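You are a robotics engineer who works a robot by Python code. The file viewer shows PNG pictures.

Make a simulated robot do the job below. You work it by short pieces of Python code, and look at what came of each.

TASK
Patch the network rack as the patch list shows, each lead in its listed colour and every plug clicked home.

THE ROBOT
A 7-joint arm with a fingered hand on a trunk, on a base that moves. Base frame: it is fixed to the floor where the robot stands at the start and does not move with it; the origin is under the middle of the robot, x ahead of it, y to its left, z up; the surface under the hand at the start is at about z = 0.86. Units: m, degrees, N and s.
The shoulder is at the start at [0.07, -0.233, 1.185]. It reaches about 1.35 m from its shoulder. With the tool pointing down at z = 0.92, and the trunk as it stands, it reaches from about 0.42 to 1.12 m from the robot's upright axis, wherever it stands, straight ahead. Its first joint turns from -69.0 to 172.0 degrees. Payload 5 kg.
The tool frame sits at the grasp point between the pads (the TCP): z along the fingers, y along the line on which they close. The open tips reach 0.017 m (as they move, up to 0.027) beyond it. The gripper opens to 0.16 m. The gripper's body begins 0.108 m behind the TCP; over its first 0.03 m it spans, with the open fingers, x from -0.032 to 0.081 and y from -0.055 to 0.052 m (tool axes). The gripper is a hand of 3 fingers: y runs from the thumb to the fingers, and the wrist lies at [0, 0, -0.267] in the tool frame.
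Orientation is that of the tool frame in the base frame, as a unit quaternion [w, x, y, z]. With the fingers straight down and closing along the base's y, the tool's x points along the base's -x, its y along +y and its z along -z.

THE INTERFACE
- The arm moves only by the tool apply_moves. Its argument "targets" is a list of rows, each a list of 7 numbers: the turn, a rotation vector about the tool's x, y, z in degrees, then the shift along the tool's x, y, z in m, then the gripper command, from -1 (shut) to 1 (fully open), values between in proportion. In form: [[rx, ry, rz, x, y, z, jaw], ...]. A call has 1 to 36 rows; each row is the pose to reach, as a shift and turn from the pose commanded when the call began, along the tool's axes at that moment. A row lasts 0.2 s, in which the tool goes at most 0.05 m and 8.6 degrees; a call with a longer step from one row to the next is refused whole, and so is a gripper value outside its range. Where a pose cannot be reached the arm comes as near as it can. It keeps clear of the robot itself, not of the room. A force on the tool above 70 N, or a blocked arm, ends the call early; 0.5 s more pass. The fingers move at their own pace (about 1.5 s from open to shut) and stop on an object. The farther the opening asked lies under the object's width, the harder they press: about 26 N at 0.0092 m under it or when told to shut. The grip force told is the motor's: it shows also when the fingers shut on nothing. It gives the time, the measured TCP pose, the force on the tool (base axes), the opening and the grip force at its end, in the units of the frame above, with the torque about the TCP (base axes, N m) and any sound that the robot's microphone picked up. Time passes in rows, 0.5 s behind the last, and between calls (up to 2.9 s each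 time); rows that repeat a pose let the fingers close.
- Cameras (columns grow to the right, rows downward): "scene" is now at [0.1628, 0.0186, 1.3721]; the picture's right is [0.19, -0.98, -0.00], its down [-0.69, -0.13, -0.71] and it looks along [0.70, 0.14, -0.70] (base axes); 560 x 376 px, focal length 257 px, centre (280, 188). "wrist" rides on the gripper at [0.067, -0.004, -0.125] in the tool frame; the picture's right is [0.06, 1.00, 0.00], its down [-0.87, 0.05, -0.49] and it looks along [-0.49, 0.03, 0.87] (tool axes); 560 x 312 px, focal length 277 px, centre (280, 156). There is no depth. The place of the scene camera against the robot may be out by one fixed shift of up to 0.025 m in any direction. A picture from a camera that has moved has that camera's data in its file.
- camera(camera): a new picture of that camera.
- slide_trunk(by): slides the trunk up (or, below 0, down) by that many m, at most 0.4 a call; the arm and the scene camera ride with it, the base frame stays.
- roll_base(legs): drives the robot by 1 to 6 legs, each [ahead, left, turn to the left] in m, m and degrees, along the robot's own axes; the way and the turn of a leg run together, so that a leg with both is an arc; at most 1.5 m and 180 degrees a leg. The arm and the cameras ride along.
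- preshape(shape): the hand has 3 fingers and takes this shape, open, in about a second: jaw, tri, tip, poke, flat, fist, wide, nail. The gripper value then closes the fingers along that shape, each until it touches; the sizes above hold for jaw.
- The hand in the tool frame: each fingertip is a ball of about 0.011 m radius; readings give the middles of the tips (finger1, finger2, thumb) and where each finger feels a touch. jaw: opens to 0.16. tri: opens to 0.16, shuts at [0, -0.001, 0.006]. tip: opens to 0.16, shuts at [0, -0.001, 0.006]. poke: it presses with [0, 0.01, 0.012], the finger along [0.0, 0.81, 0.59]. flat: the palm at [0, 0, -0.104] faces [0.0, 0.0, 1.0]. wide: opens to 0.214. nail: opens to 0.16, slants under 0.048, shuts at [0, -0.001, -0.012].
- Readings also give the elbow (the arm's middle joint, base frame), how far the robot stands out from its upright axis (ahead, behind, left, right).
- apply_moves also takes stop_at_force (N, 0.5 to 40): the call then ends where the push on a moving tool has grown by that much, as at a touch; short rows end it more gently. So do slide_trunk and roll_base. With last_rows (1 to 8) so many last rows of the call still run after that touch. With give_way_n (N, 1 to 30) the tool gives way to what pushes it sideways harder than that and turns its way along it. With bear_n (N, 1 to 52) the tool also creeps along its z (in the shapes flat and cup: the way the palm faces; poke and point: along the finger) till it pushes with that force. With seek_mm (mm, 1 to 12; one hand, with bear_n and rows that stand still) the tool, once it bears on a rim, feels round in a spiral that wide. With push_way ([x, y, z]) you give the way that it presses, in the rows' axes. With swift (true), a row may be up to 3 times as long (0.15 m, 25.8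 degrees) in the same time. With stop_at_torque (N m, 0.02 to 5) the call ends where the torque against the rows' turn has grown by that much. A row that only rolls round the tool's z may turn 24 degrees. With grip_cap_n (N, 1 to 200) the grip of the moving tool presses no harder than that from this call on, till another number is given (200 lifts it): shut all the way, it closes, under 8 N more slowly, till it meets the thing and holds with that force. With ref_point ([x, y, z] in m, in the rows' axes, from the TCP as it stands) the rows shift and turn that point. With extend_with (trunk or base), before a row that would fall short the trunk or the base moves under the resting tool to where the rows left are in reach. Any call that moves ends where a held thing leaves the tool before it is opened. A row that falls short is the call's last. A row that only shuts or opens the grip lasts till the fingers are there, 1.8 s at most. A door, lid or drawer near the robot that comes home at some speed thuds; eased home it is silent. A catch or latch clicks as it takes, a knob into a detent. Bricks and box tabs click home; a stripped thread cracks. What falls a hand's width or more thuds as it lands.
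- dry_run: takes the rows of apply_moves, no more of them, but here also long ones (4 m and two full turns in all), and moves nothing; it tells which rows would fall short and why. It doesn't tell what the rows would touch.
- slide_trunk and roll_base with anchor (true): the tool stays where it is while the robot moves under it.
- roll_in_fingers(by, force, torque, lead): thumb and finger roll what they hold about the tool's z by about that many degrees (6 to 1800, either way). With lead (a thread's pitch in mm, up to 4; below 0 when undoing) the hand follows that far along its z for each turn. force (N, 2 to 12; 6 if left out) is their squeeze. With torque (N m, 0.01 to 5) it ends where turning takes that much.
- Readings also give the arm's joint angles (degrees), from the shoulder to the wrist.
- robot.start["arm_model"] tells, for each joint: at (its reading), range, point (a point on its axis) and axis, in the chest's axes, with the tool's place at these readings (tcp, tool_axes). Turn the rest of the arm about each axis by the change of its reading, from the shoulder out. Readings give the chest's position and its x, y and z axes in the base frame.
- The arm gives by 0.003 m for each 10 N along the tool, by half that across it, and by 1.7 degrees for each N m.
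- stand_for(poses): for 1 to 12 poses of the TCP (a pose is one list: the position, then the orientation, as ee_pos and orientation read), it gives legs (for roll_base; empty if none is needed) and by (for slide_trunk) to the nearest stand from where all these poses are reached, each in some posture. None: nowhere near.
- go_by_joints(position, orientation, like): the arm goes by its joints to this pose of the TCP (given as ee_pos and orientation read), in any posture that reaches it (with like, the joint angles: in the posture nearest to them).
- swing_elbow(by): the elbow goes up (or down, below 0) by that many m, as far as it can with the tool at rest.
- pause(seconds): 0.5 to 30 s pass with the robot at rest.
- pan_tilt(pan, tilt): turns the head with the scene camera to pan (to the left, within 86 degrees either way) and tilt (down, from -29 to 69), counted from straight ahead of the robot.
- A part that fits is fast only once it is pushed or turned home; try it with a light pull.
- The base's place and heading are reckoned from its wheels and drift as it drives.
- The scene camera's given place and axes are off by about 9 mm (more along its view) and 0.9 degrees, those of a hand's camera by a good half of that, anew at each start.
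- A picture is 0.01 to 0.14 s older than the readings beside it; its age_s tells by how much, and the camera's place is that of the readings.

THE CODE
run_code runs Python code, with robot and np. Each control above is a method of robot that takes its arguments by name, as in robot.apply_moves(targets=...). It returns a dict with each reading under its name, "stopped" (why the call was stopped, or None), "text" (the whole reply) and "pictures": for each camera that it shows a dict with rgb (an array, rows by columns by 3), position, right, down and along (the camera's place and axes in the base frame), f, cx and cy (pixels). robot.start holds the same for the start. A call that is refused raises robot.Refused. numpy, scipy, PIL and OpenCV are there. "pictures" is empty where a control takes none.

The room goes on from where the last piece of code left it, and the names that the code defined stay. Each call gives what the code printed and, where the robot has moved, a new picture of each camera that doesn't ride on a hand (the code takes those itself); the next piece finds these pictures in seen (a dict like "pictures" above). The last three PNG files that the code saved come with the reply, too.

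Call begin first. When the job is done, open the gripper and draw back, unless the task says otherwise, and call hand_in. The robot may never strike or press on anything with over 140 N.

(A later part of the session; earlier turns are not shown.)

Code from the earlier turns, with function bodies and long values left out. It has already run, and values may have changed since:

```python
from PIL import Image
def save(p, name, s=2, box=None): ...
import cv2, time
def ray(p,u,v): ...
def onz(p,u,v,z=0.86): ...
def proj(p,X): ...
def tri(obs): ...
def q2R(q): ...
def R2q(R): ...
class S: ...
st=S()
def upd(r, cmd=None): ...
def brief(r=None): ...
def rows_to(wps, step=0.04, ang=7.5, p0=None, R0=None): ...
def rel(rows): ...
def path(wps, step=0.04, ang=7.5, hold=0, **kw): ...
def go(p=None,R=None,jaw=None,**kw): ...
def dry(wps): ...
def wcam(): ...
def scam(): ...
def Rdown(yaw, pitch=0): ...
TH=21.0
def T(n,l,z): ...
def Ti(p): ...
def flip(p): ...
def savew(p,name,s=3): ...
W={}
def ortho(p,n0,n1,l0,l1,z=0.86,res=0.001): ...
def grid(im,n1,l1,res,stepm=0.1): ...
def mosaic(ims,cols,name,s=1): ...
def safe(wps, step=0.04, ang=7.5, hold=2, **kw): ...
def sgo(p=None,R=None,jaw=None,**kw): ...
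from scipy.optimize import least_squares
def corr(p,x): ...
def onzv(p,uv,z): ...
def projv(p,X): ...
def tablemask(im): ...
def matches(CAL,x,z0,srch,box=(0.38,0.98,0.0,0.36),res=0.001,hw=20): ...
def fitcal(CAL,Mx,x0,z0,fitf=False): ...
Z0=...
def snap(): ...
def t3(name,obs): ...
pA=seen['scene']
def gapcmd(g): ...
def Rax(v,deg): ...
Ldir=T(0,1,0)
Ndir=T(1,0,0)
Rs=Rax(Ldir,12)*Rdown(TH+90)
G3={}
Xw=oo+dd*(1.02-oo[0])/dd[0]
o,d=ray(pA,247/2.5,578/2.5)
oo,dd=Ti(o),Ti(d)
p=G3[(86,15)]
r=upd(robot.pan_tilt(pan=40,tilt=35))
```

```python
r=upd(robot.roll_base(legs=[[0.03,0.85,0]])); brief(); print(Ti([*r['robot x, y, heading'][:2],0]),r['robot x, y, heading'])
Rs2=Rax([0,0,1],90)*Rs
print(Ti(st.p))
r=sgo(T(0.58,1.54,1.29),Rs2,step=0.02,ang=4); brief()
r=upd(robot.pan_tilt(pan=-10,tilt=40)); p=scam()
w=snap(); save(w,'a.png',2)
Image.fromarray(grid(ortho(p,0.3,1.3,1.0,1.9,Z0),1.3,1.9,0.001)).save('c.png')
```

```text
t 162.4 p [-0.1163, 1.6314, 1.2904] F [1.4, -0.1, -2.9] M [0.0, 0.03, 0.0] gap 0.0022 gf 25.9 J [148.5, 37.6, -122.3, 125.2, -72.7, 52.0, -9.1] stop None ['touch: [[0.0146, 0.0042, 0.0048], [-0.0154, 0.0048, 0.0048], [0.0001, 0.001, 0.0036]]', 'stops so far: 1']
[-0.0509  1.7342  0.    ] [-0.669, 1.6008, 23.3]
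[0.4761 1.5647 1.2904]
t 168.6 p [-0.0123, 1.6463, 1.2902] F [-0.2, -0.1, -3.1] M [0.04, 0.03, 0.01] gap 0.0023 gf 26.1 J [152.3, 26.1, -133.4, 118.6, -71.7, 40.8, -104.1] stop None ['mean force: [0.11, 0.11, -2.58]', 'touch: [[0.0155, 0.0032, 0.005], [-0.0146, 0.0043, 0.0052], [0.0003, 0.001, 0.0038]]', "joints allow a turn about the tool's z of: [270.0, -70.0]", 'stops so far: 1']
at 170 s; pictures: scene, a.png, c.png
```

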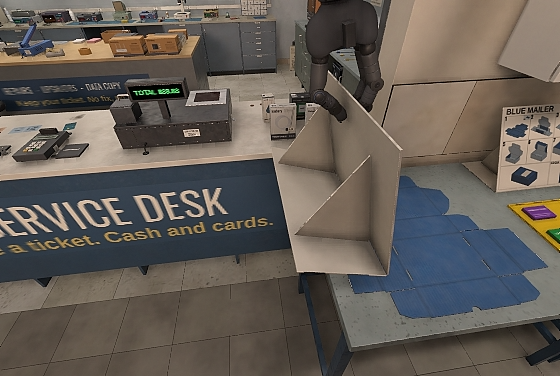

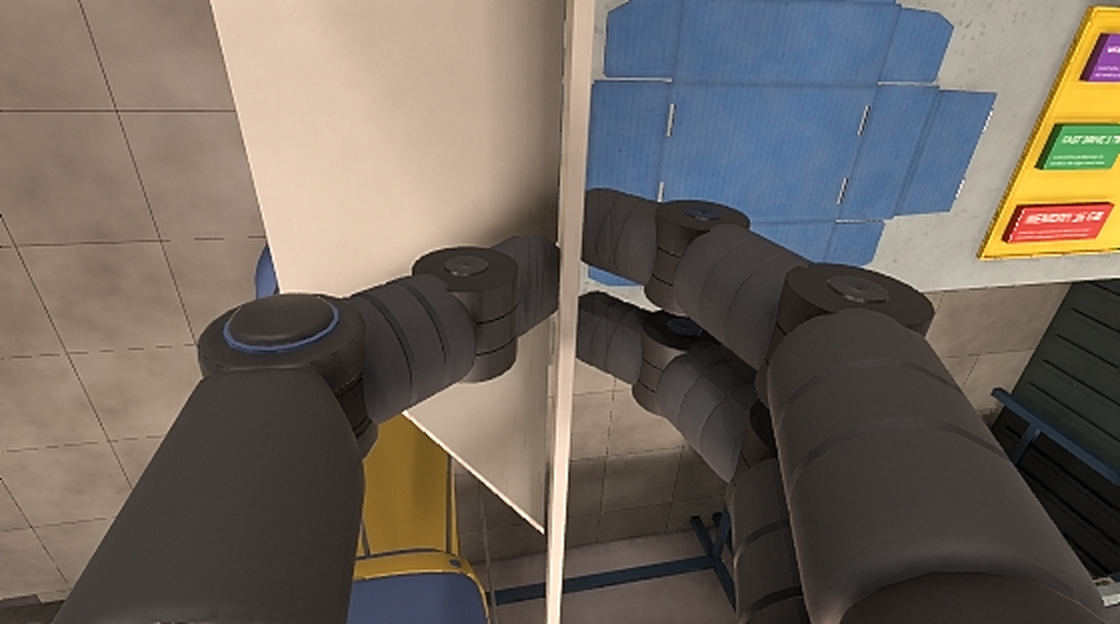

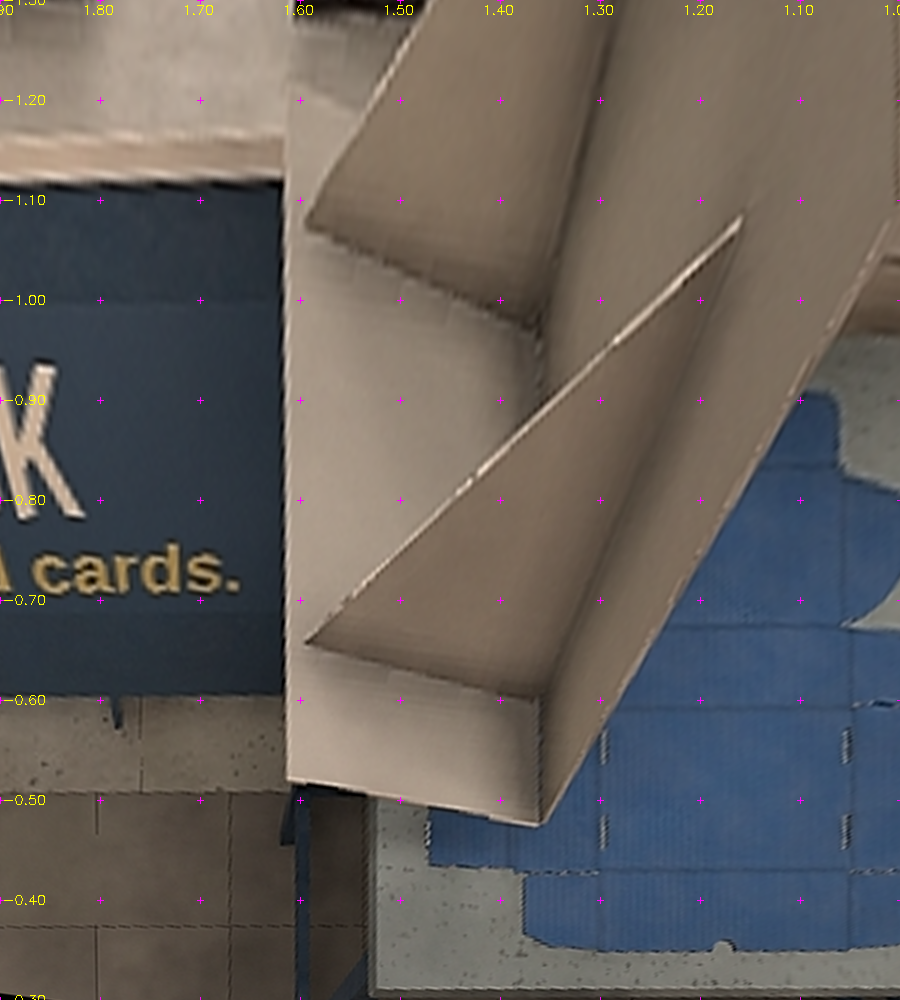

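```python
r=sgo(T(0.78,1.62,1.27),Rs2,step=0.02); brief()
w=snap(); save(w,'a.png',2)
Image.fromarray(grid(ortho(w,0.3,1.2,1.0,1.8,Z0),1.2,1.8,0.001)).save('b.png')
p=scam()
Image.fromarray(grid(ortho(p,0.3,1.2,1.0,1.8,Z0),1.2,1.8,0.001)).save('c.png')
```

```text
t 174.5 p [0.1459, 1.7888, 1.2713] F [0.1, 0.4, -2.8] M [0.02, 0.01, 0.03] gap 0.0026 gf 25.7 J [139.3, 10.2, -138.9, 88.4, -70.5, 44.6, -116.9] stop None ['mean force: [0.14, -0.04, -2.61]', 'touch: [[0.0151, 0.0034, 0.0049], [-0.015, 0.0034, 0.0048], [-0.0004, 0.0018, 0.004]]', "joints allow a turn about the tool's z of: [290.0, -60.0]", 'stops so far: 1']
at 175 s; pictures: scene, a.png, b.png, c.png
```

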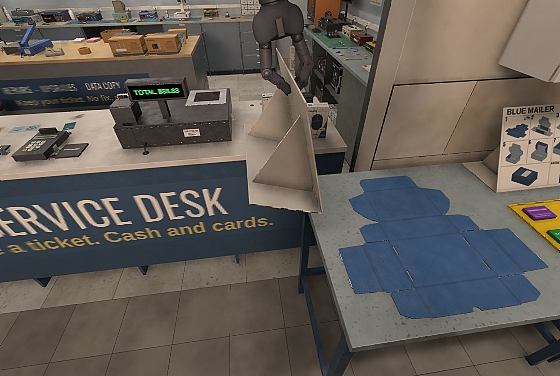

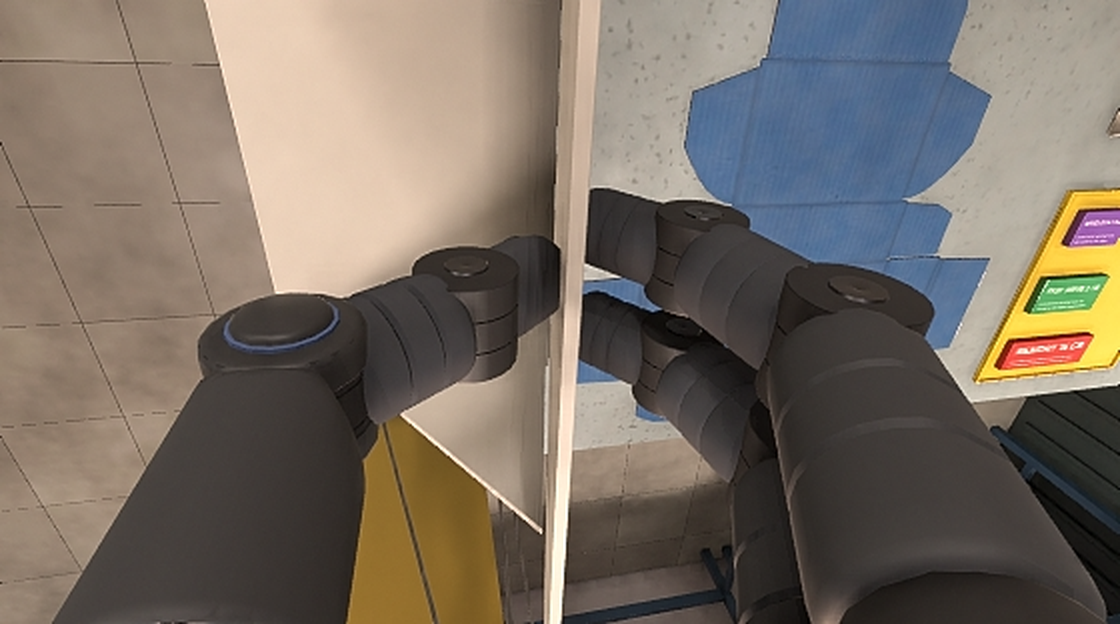

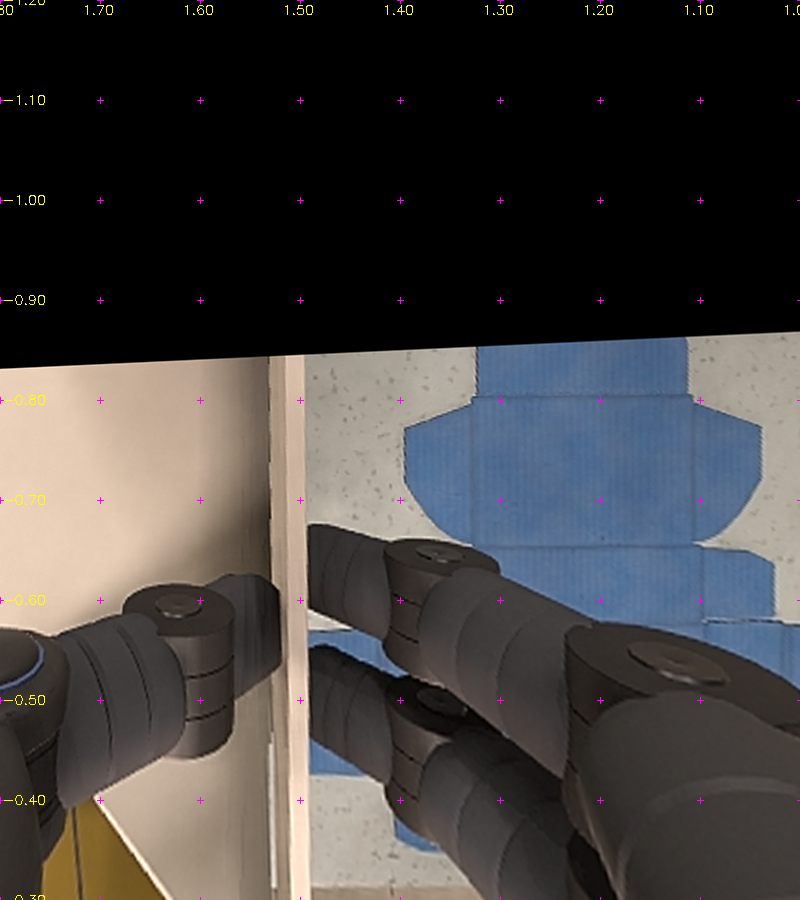

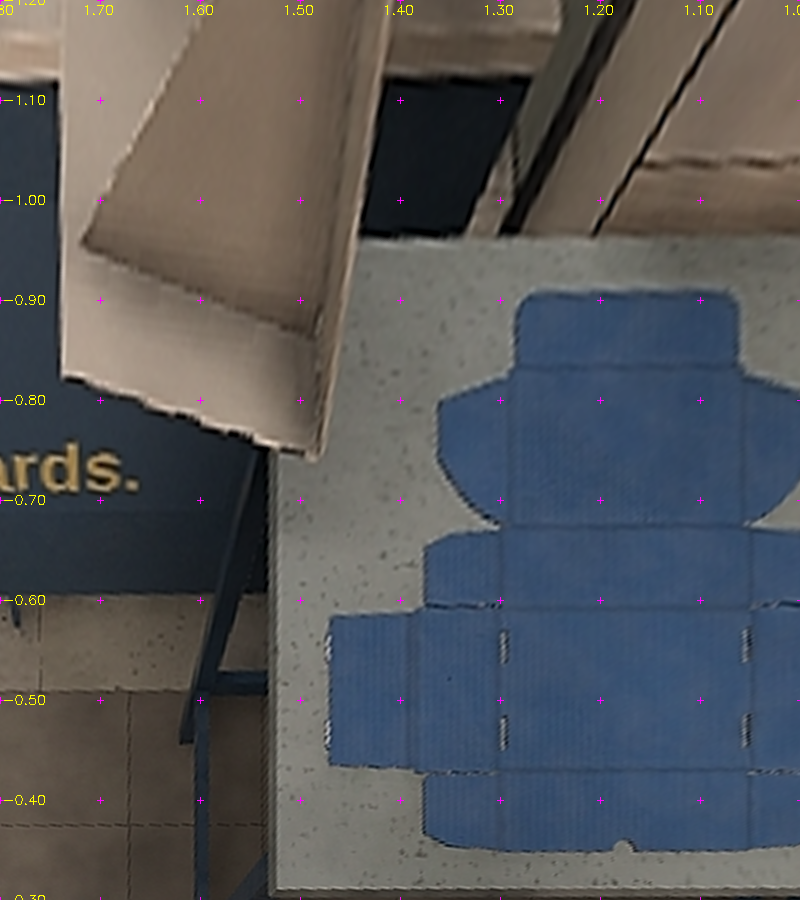

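```python
r=sgo(T(0.80,1.470,1.17),Rs2,step=0.02); brief()
r=go(T(0.80,1.470,1.122),step=0.005,stop_at_force=2.5,hold=3); brief()
w=snap(); save(w,'a.png',2); p=scam()
Image.fromarray(grid(ortho(p,0.3,1.2,1.0,1.8,Z0),1.2,1.8,0.001)).save('c.png')
```

```text
t 177.9 p [0.2206, 1.6575, 1.169] F [0.8, 0.2, -3.0] M [-0.06, 0.01, -0.01] gap 0.0026 gf 25.9 J [132.5, 23.5, -139.9, 91.7, -71.6, 31.1, -123.4] stop None ['mean force: [0.05, -0.08, -3.03]', 'touch: [[0.0147, 0.0038, 0.0051], [-0.0151, 0.0039, 0.0056], [0.0003, 0.001, 0.0032]]', "joints allow a turn about the tool's z of: [300.0, -50.0]", 'stops so far: 1']
t 180.6 p [0.2193, 1.6577, 1.12] F [0.3, -0.5, -2.3] M [-0.05, -0.01, 0.03] gap 0.0026 gf 25.5 J [129.3, 24.3, -139.6, 92.9, -69.6, 27.7, -121.1] stop None ['mean force: [0.51, -0.06, -2.77]', 'touch: [[0.015, 0.0046, 0.0056], [-0.0162, 0.0039, 0.0053], [-0.0001, 0.0008, 0.0036]]', "joints allow a turn about the tool's z of: [290.0, -50.0]", 'stops so far: 1']
at 181 s; pictures: scene, a.png, c.png
```

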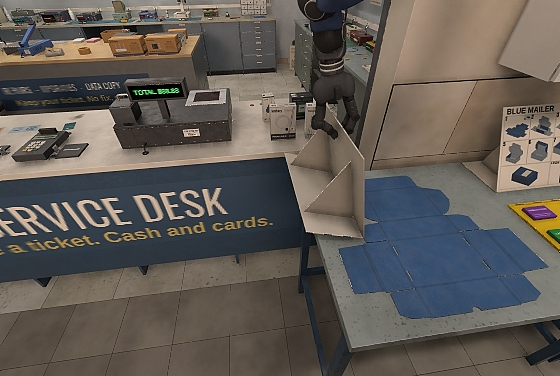

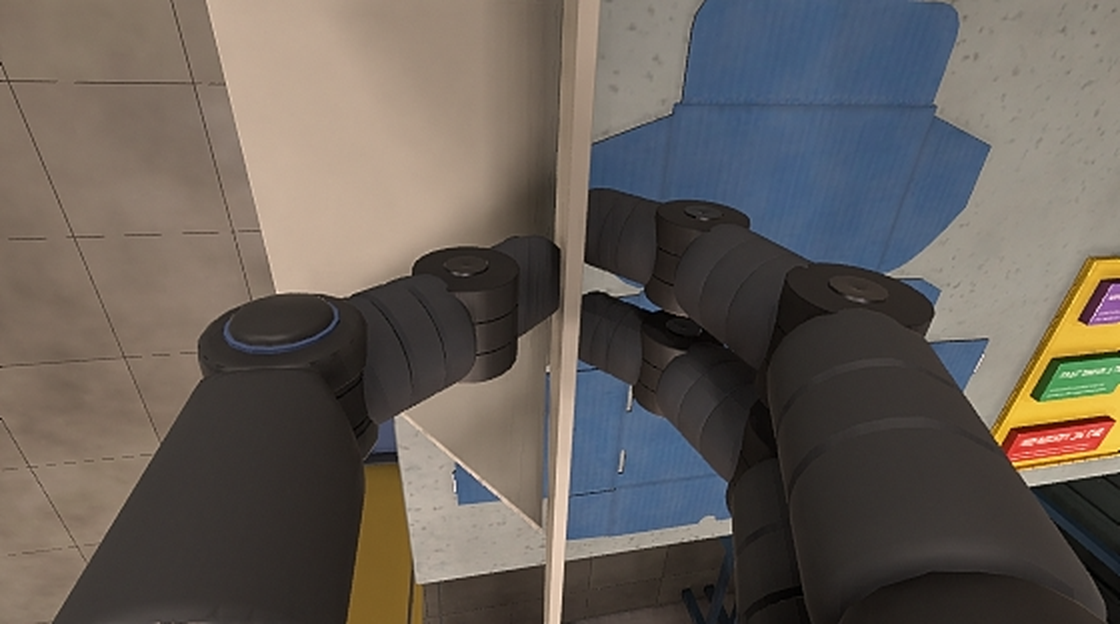

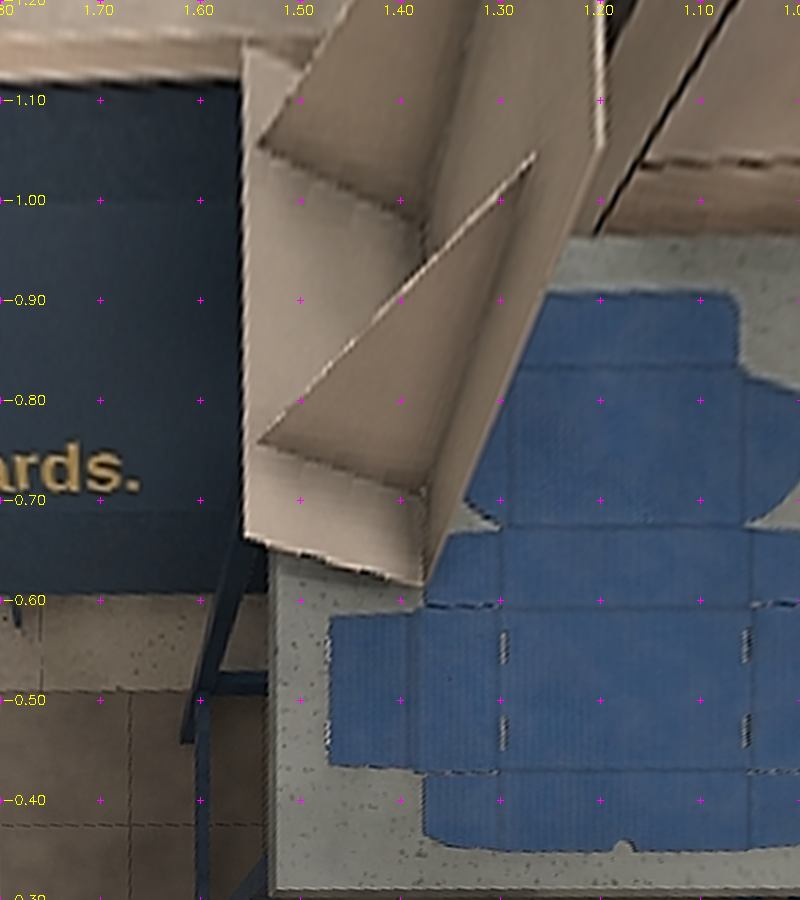

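```python
r=go(T(0.80,1.474,1.120),step=0.005,hold=1)
for k in range(8):
    r=go(st.p-[0,0,0.002],hold=4); 
    mf=r.get('mean force'); print(st.pm[2],mf)
    if mf[2]>-1.3: break
piv=T(0.80,1.418,Z0); p0=st.p.copy(); R0=st.R
wp=[(piv+Rax(Ndir,-a).apply(p0-piv),Rax(Ndir,-a)*R0,-1) for a in np.arange(2,17,2)]
print(Ti(wp[-1][0]))
r=path(wp,stop_at_force=4,hold=4); brief()
w=snap(); save(w,'a.png',2)
```

```text
1.1168 [-0.22, -0.62, -2.52]
1.1152 [0.29, -0.19, -2.56]
1.113 [-0.2, 0.37, -2.13]
1.113 [-1.28, 0.42, 2.84]
[0.8    1.5425 1.0866]
t 189.4 p [0.1945, 1.7268, 1.0874] F [-0.9, 0.1, -1.8] M [-0.02, -0.05, -0.01] gap 0.002 gf 26.2 J [124.2, 9.1, -140.6, 89.1, -77.0, 25.3, -115.2] stop None ['mean force: [-0.29, 0.67, -0.71]', 'touch: [[0.0149, 0.004, 0.005], [-0.0154, 0.0049, 0.0048], [0.0008, 0.0017, 0.0034]]', "joints allow a turn about the tool's z of: [290.0, -50.0]", 'stops so far: 1']
at 189 s; pictures: scene, a.png
```

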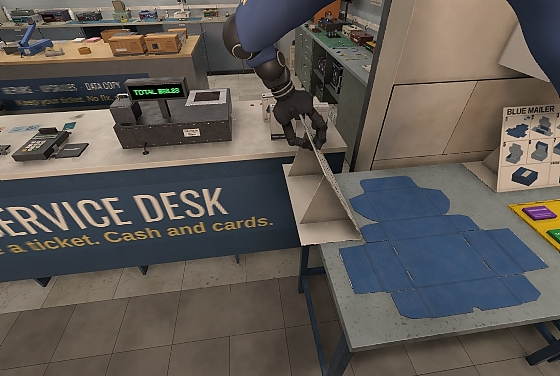

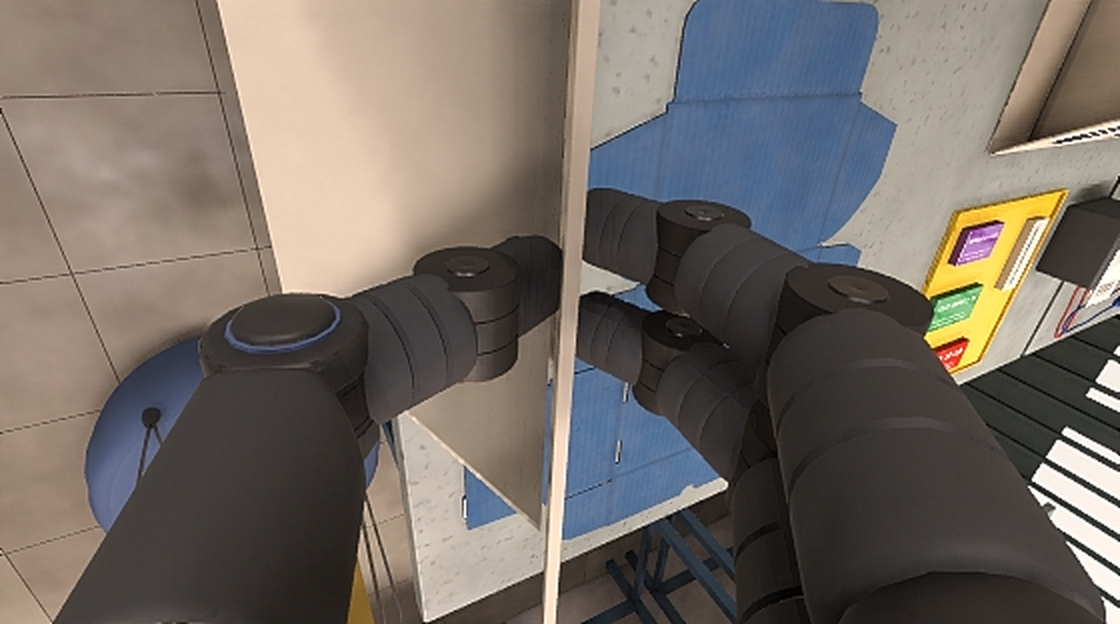

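```python
r=go(jaw=gapcmd(0.012),hold=4); brief()
r=go(jaw=gapcmd(0.03),hold=4); brief()
w=snap(); save(w,'a.png',2)
PARK=(st.p.copy(),st.R)
if r['gripper_force']<1:
    r=go(jaw=gapcmd(0.05),hold=2)
    r=go(st.p-st.R.apply([0,0,0.10]),step=0.02,hold=2); brief()
    PARKPIC=snap(); save(PARKPIC,'b.png',2)
```

```text
t 191.6 p [0.1946, 1.7259, 1.0859] F [-0.3, 0.3, -0.3] M [-0.03, -0.01, 0.01] gap 0.0078 gf 0.0 J [124.2, 9.2, -140.5, 89.1, -77.0, 25.2, -115.2] stop None ['mean force: [-0.58, 0.72, -0.47]', 'touch: [-, -, [-0.0002, -0.0009, 0.0044]]', "joints allow a turn about the tool's z of: [290.0, -50.0]", 'stops so far: 1']
t 193.2 p [0.1947, 1.7256, 1.0859] F [-0.2, 0.5, 0.0] M [0.02, 0.0, -0.01] gap 0.0302 gf 0.1 J [124.2, 9.2, -140.5, 89.1, -77.0, 25.2, -115.2] stop None ['mean force: [0.15, 0.14, -0.11]', "joints allow a turn about the tool's z of: [290.0, -50.0]", 'stops so far: 1']
t 196.1 p [0.1783, 1.7704, 1.1745] F [0.7, 0.2, 0.7] M [-0.01, 0.01, 0.02] gap 0.0497 gf 0.0 J [130.4, 3.4, -142.0, 85.7, -78.0, 34.6, -118.4] stop None ['mean force: [-0.34, -0.16, 0.24]', "joints allow a turn about the tool's z of: [290.0, -50.0]", 'stops so far: 1']
at 196 s; pictures: scene, a.png, b.png
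```

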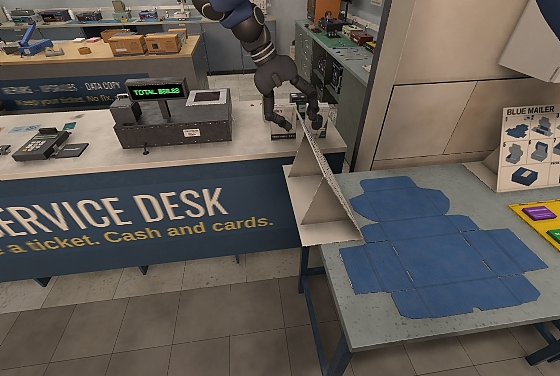

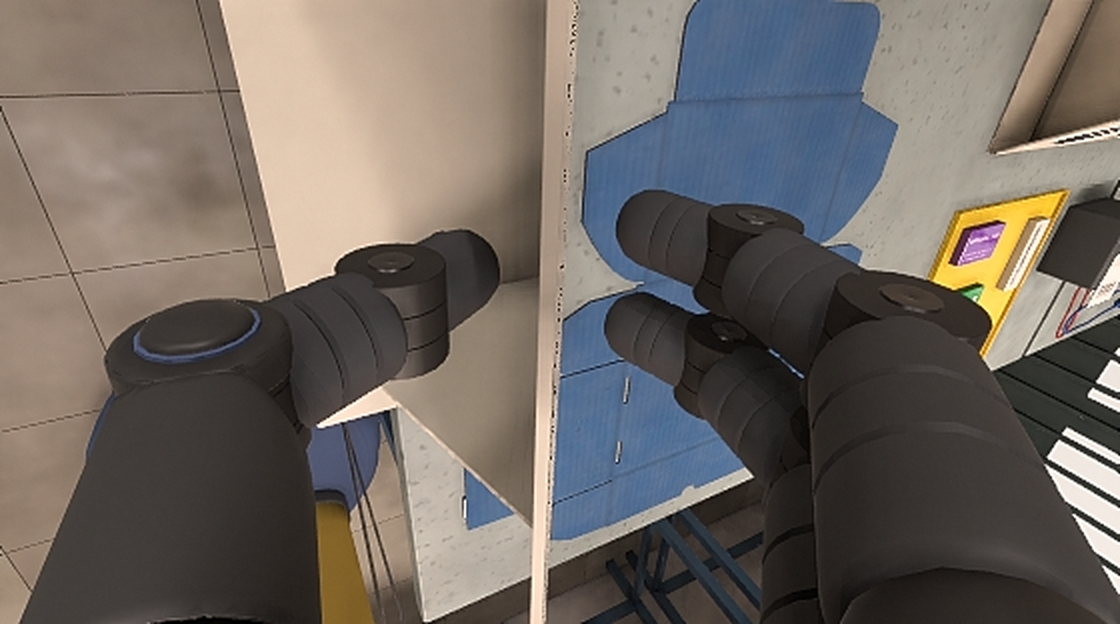

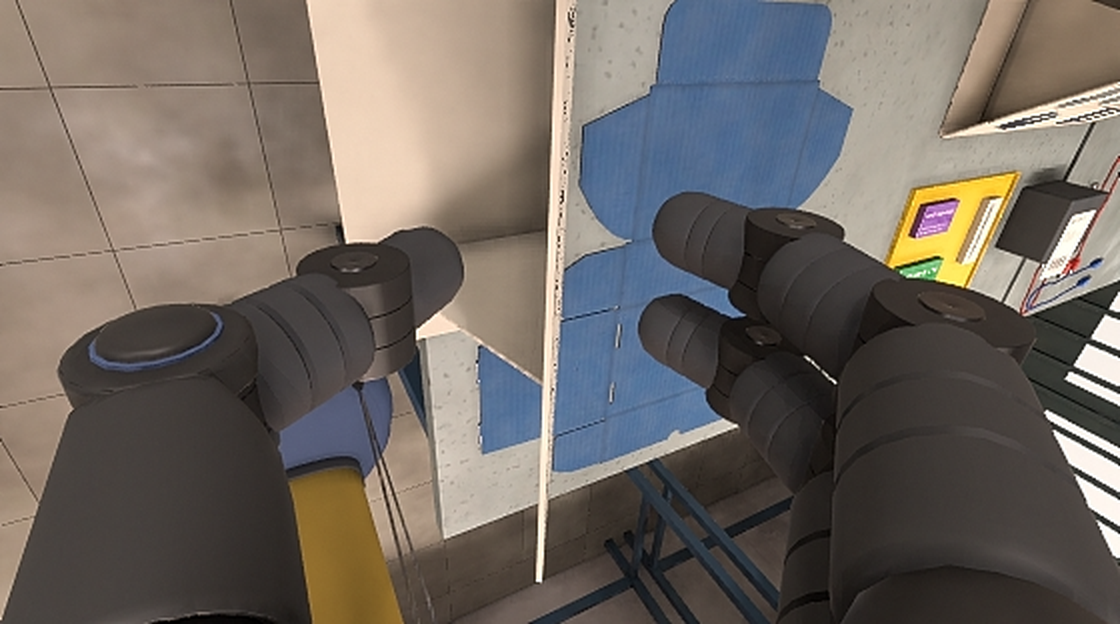

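```python
r=sgo(T(0.72,1.58,1.27),Rdown(TH+150),step=0.03)
r=sgo(T(0.52,1.58,1.25),Rdown(TH+20),jaw=1); brief()
PARKBASE=r['robot x, y, heading']
r=upd(robot.pan_tilt(pan=-10,tilt=40)); PARKSCENE=scam()
r=upd(robot.roll_base(legs=[[-0.08,-0.8,0]])); print(r['robot x, y, heading'],r['stopped'])
r=upd(robot.roll_base(legs=[[-0.05,-0.7,0]])); print(r['robot x, y, heading'],r['stopped']); print(Ti([*r['robot x, y, heading'][:2],0]))
r=upd(robot.pan_tilt(pan=-15,tilt=42)); brief()
```

```text
t 204.0 p [-0.0824, 1.657, 1.251] F [-0.8, 1.0, -0.6] M [-0.03, -0.01, 0.02] gap 0.1589 gf 0.1 J [143.3, 39.0, -117.7, 128.6, -71.5, 36.0, 67.5] stop None ['mean force: [-0.08, 0.01, 0.24]', "joints allow a turn about the tool's z of: [100.0, -240.0]", 'stops so far: 1']
[-0.4333, 0.8195, 21.7] None
[-0.2272, 0.1478, 21.4] None
[-0.1591  0.2194  0.    ]
t 217.1 p [0.3618, 0.1886, 1.2521] F [0.0, -0.8, 0.2] M [-0.01, 0.01, -0.03] gap 0.1589 gf 0.1 J [143.3, 39.0, -117.7, 128.5, -71.5, 36.1, 67.5] stop None ['stops so far: 1']
at 217 s; pictures: scene
```

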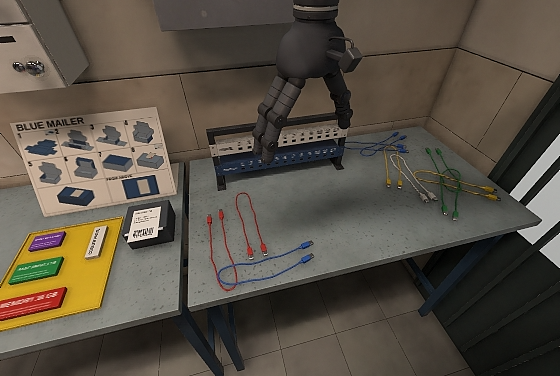

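```python
RV=[]
for n,l,z,pt in [(0.60,0.0,1.10,30),(0.66,0.0,0.99,45),(0.68,0.13,0.98,45),(0.68,-0.12,0.98,45)]:
    t=dry([(T(n,l,z),Rdown(TH,pt),1)])
    if not t.startswith('every'): print('skip',n,l,t); continue
    sgo(T(n,l,z),Rdown(TH,pt)); RV.append(snap()); print(st.r['joint angles'],'elbow',Ti(st.r['elbow']))
for k,p in enumerate(RV[1:]): savew(p,'abc'[k]+'.png')
```

```text
[125.2, 44.0, -123.4, 125.8, -63.5, -14.1, 77.8] elbow [ 0.2782 -0.3783  1.5586]
[112.1, 43.4, -127.7, 123.5, -49.9, -41.9, 71.0] elbow [ 0.3246 -0.371   1.4638]
[106.5, 28.7, -120.6, 117.4, -60.1, -42.1, 84.9] elbow [ 0.4123 -0.2512  1.453 ]
[106.7, 59.4, -122.4, 119.6, -42.2, -38.3, 48.0] elbow [ 0.2259 -0.478   1.3964]
at 225 s; pictures: scene, a.png, b.png, c.png
```

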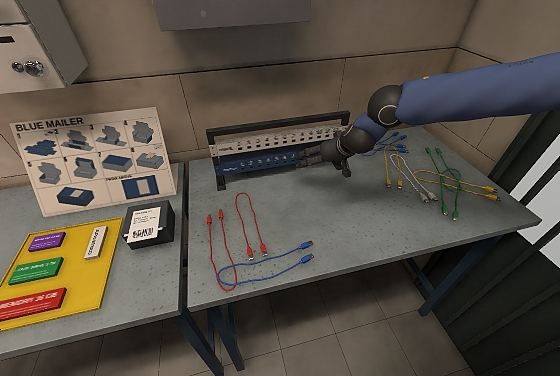

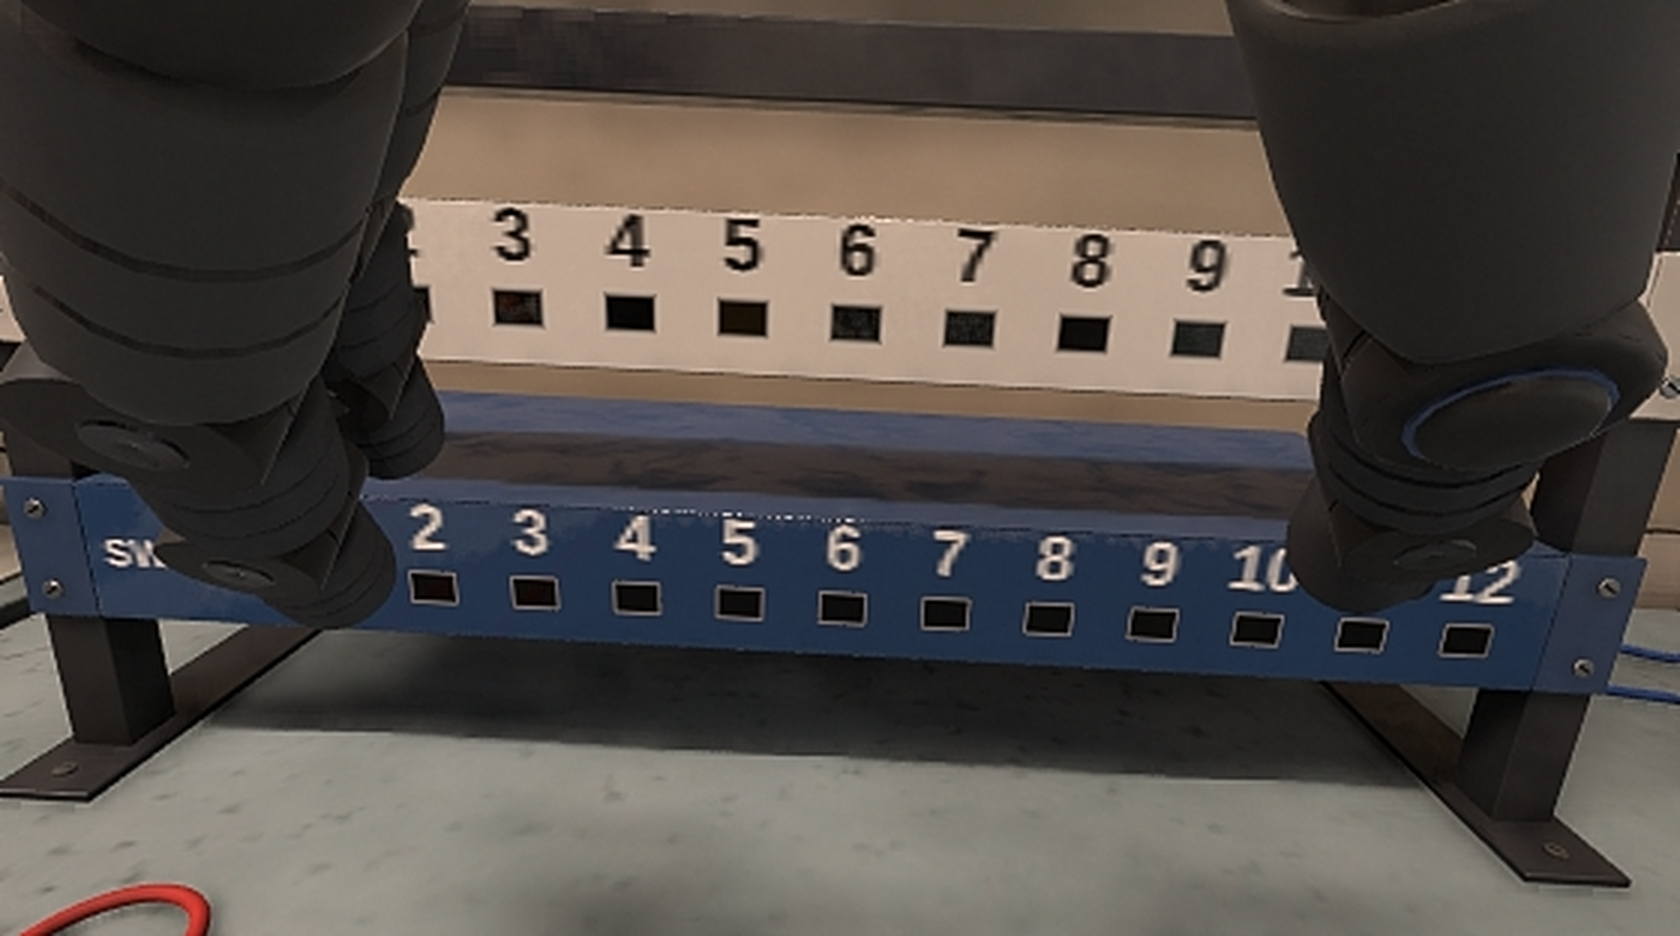

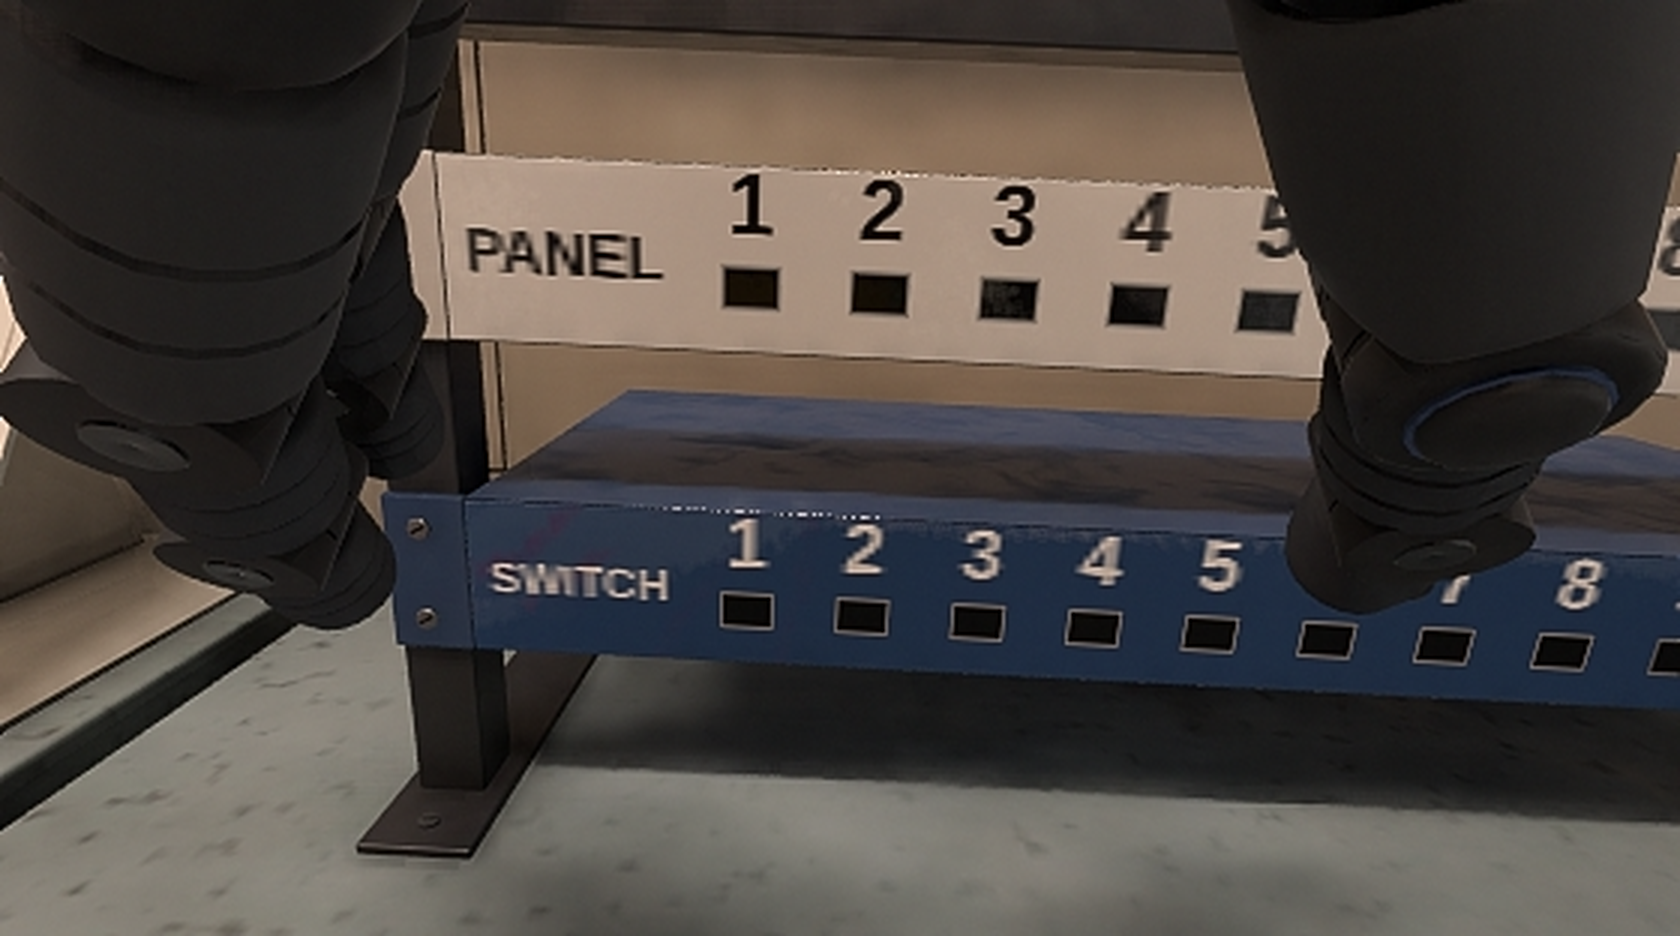

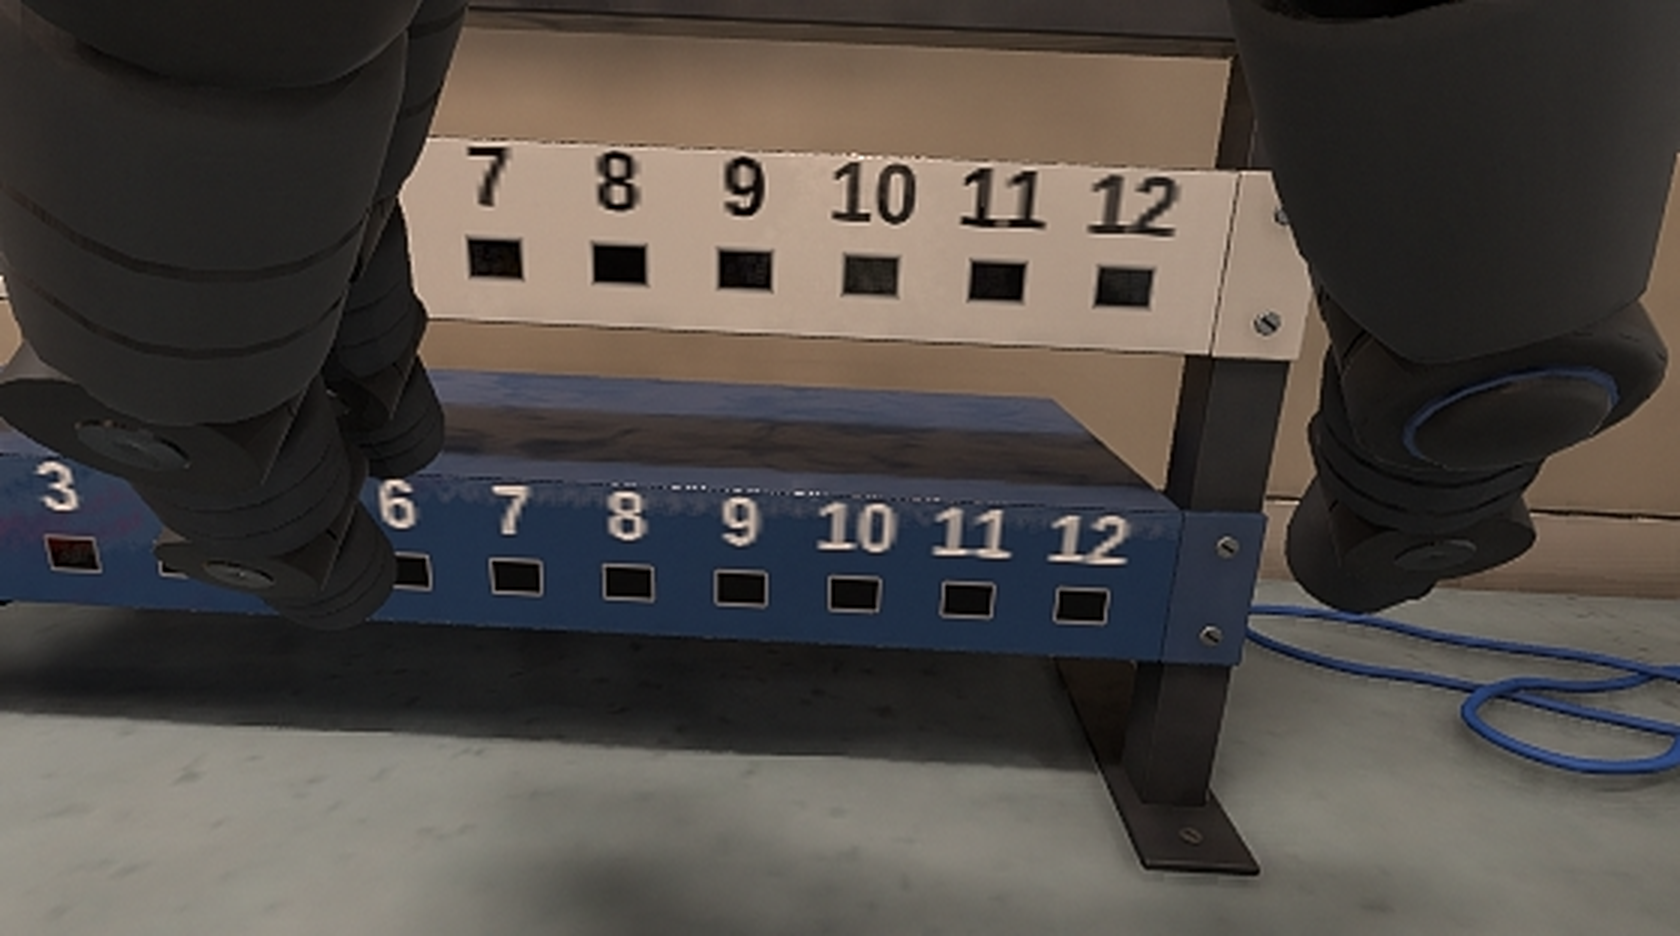

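```python
def unflip(u,v,s=3): return 560-u/s, 312-v/s
obs=[]
A={'P':{3:(518,308),4:(630,313),5:(743,318),6:(856,324),7:(970,329),8:(1084,334),9:(1198,339)},'S':{2:(434,589),3:(535,593),4:(637,598),5:(739,604),6:(842,609),7:(945,614),8:(1049,619),9:(1152,624),10:(1256,630),11:(1361,635),12:(1466,640)}}
B={'P':{1:(751,289),2:(879,294),3:(1008,300),4:(1138,306),5:(1268,312)},'S':{1:(747,611),2:(862,617),3:(977,623),4:(1093,629),5:(1210,635),6:(1326,640),7:(1444,647),8:(1562,653)}}
C={'P':{7:(495,259),8:(620,264),9:(745,270),10:(871,275),11:(997,281),12:(1124,287)},'S':{3:(74,554),7:(516,577),8:(629,583),9:(741,588),10:(854,594),11:(968,600),12:(1082,606)}}
def refine_port(p,uv,Xc,ldir,it=4):
    # centre of the dark rectangle near uv
    g=p['rgb'].astype('f4').max(2); uv=np.array(uv,float)
    ex=proj(p,Xc+ldir*0.001)-proj(p,Xc); ez=proj(p,Xc+[0,0,0.001])-proj(p,Xc)
    a=np.arange(-11,11.01,0.25); b=np.arange(-9,9.01,0.25); Aa,Bb=np.meshgrid(a,b)
    U=uv[0]+Aa*ex[0]+Bb*ez[0]-0.5; V=uv[1]+Aa*ex[1]+Bb*ez[1]-0.5
    P=cv2.remap(g,U.astype('f4'),V.astype('f4'),cv2.INTER_LINEAR)
    h=P[np.abs(b)<3].mean(0); v=P[:,np.abs(a)<4].mean(1)
    def edges(t,s):
        d=np.gradient(s); i=np.argmin(np.where(t<-2,d,0)); j=np.argmax(np.where(t>2,d,0))
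        def c(i,sg):
            w=np.clip(sg*d[max(i-4,0):i+5],0,None); return (w*t[max(i-4,0):i+5]).sum()/(w.sum()+1e-9)
        return c(i,-1),c(j,1)
    a0,a1=edges(a,h); b0,b1=edges(b,v)
    return uv+ex*(a0+a1)/2+ez*(b0+b1)/2,(a1-a0,b1-b0)
def portX(v,row,k):
    th,ox,oy,pitch,zp,zs=v; c,s=np.cos(th),np.sin(th); l=(6.5-k)*pitch
    return np.array([ox-s*l,oy+c*l,zp if row=='P' else zs])
v0=np.array([np.radians(21),*T(0.782,0,0)[:2],0.031,1.007,0.924])
for p,D in zip(RV[1:],(A,B,C)):
    for row in D:
        for k,uv in D[row].items(): obs.append([p,row,k,np.array(unflip(*uv))])
def fitrack(obs,v0):
    f=lambda v: np.concatenate([proj(p,portX(v,row,k))-uv for p,row,k,uv in obs])
    s=least_squares(f,v0,x_scale=0.01,loss='soft_l1'); print(np.degrees(s.x[0]),s.x[1:],'rms px',f(s.x).std()); return s.x,f(s.x).reshape(-1,2)
v1,_=fitrack(obs,v0)
sz=[]
for o in obs:
    o[3],wh=refine_port(o[0],o[3],portX(v1,o[1],o[2]),Ldir); sz.append(wh)
v1,e=fitrack(obs,v1); print(np.median(sz,0), Ti([*v1[1:3],0]))
for p in RV[1:]: print(np.mean([e[i] for i,o in enumerate(obs) if o[0] is p],0))
```

```text
21.051224486434272 [0.707  0.254  0.0308 1.0102 0.9254] rms px 1.000570973552785
21.05573535237206 [0.707  0.2539 0.0308 1.0101 0.9255] rms px 1.0273253862240468
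[12.4528  8.5268] [ 0.751  -0.0163  0.    ]
[-0.6544  1.2998]
[ 0.3744 -1.2947]
[ 0.3594 -0.2484]
at 225 s; pictures: none, as the robot has not moved
```

```python
OFF=np.zeros(3)
def Td(n,l,z):
    c,s=np.cos(np.radians(TH)),np.sin(np.radians(TH)); return np.array([c*n-s*l,s*n+c*l,z])
def Tid(p):
    c,s=np.cos(np.radians(TH)),np.sin(np.radians(TH)); return np.array([c*p[0]+s*p[1],-s*p[0]+c*p[1],p[2]])
def T(n,l,z): return Td(n,l,z)+OFF
def Ti(p): return Tid(np.array(p,float)-OFF)
NF=0.782; LC=0.003; PITCH=0.0308; ZR={'P':1.010,'S':0.9255}
def anchor(v):
    global TH,OFF,Ndir,Ldir
    TH=float(np.degrees(v[0])); OFF=np.array([v[1],v[2],0])-Td(NF,LC,0); Ndir=Td(1,0,0); Ldir=Td(0,1,0)
    print('TH',TH,'OFF',OFF,'robot at',Ti([*st.r['robot x, y, heading'][:2],0]))
anchor(v1)
def port(row,k): return T(NF,LC+(6.5-k)*PITCH,ZR[row])
def ortho(p,n0,n1,l0,l1,z=0.856,res=0.001):
    nn=np.arange(n1,n0+1e-9,-res); ll=np.arange(l1,l0+1e-9,-res)
    N,L=np.meshgrid(nn,ll,indexing='ij')
    c,s=np.cos(np.radians(TH)),np.sin(np.radians(TH))
    X=np.stack([c*N-s*L,s*N+c*L,np.full_like(N,z)],-1)+OFF-p['position']
    w=X@p['along']; w=np.where(w<0.01,np.nan,w)
    u=p['cx']+p['f']*(X@p['right'])/w-0.5; v=p['cy']+p['f']*(X@p['down'])/w-0.5
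    u=np.nan_to_num(u,nan=-9); v=np.nan_to_num(v,nan=-9)
    return cv2.remap(p['rgb'],u.astype('f4'),v.astype('f4'),cv2.INTER_CUBIC)
sgo(T(0.62,0.0,1.0),Rdown(TH,30))
PV=[]
for n,l,z,pt in [(0.47,0.03,0.93,0),(0.49,0.03,0.90,-15),(0.475,0.03,0.895,35),(0.50,0.18,0.895,35)]:
    t=dry([(T(n,l,z),Rdown(TH,pt),1)])
    if not t.startswith('every'): print('skip',n,l,t); continue
    sgo(T(n,l,z),Rdown(TH,pt)); PV.append(snap()); print(st.r['joint angles'],'elbow',Ti(st.r['elbow']))
for k,p in enumerate(PV[1:]): savew(p,'abc'[k]+'.png')
```

```text
TH 21.05573535237206 OFF [-0.0217 -0.0298  0.    ] robot at [-0.128   0.2397  0.    ]
[109.0, 43.2, -119.7, 127.4, -68.8, 0.9, 81.5] elbow [ 0.3624 -0.3484  1.4494]
[105.4, 38.5, -121.1, 113.9, -70.5, 16.7, 72.4] elbow [ 0.3971 -0.3133  1.4302]
[102.4, 41.6, -127.1, 141.7, -67.8, -50.9, 95.7] elbow [ 0.3841 -0.3374  1.3945]
[100.9, 18.2, -122.4, 134.4, -78.2, -43.9, 118.5] elbow [ 0.4827 -0.1303  1.4109]
at 232 s; pictures: scene, a.png, b.png, c.png
```

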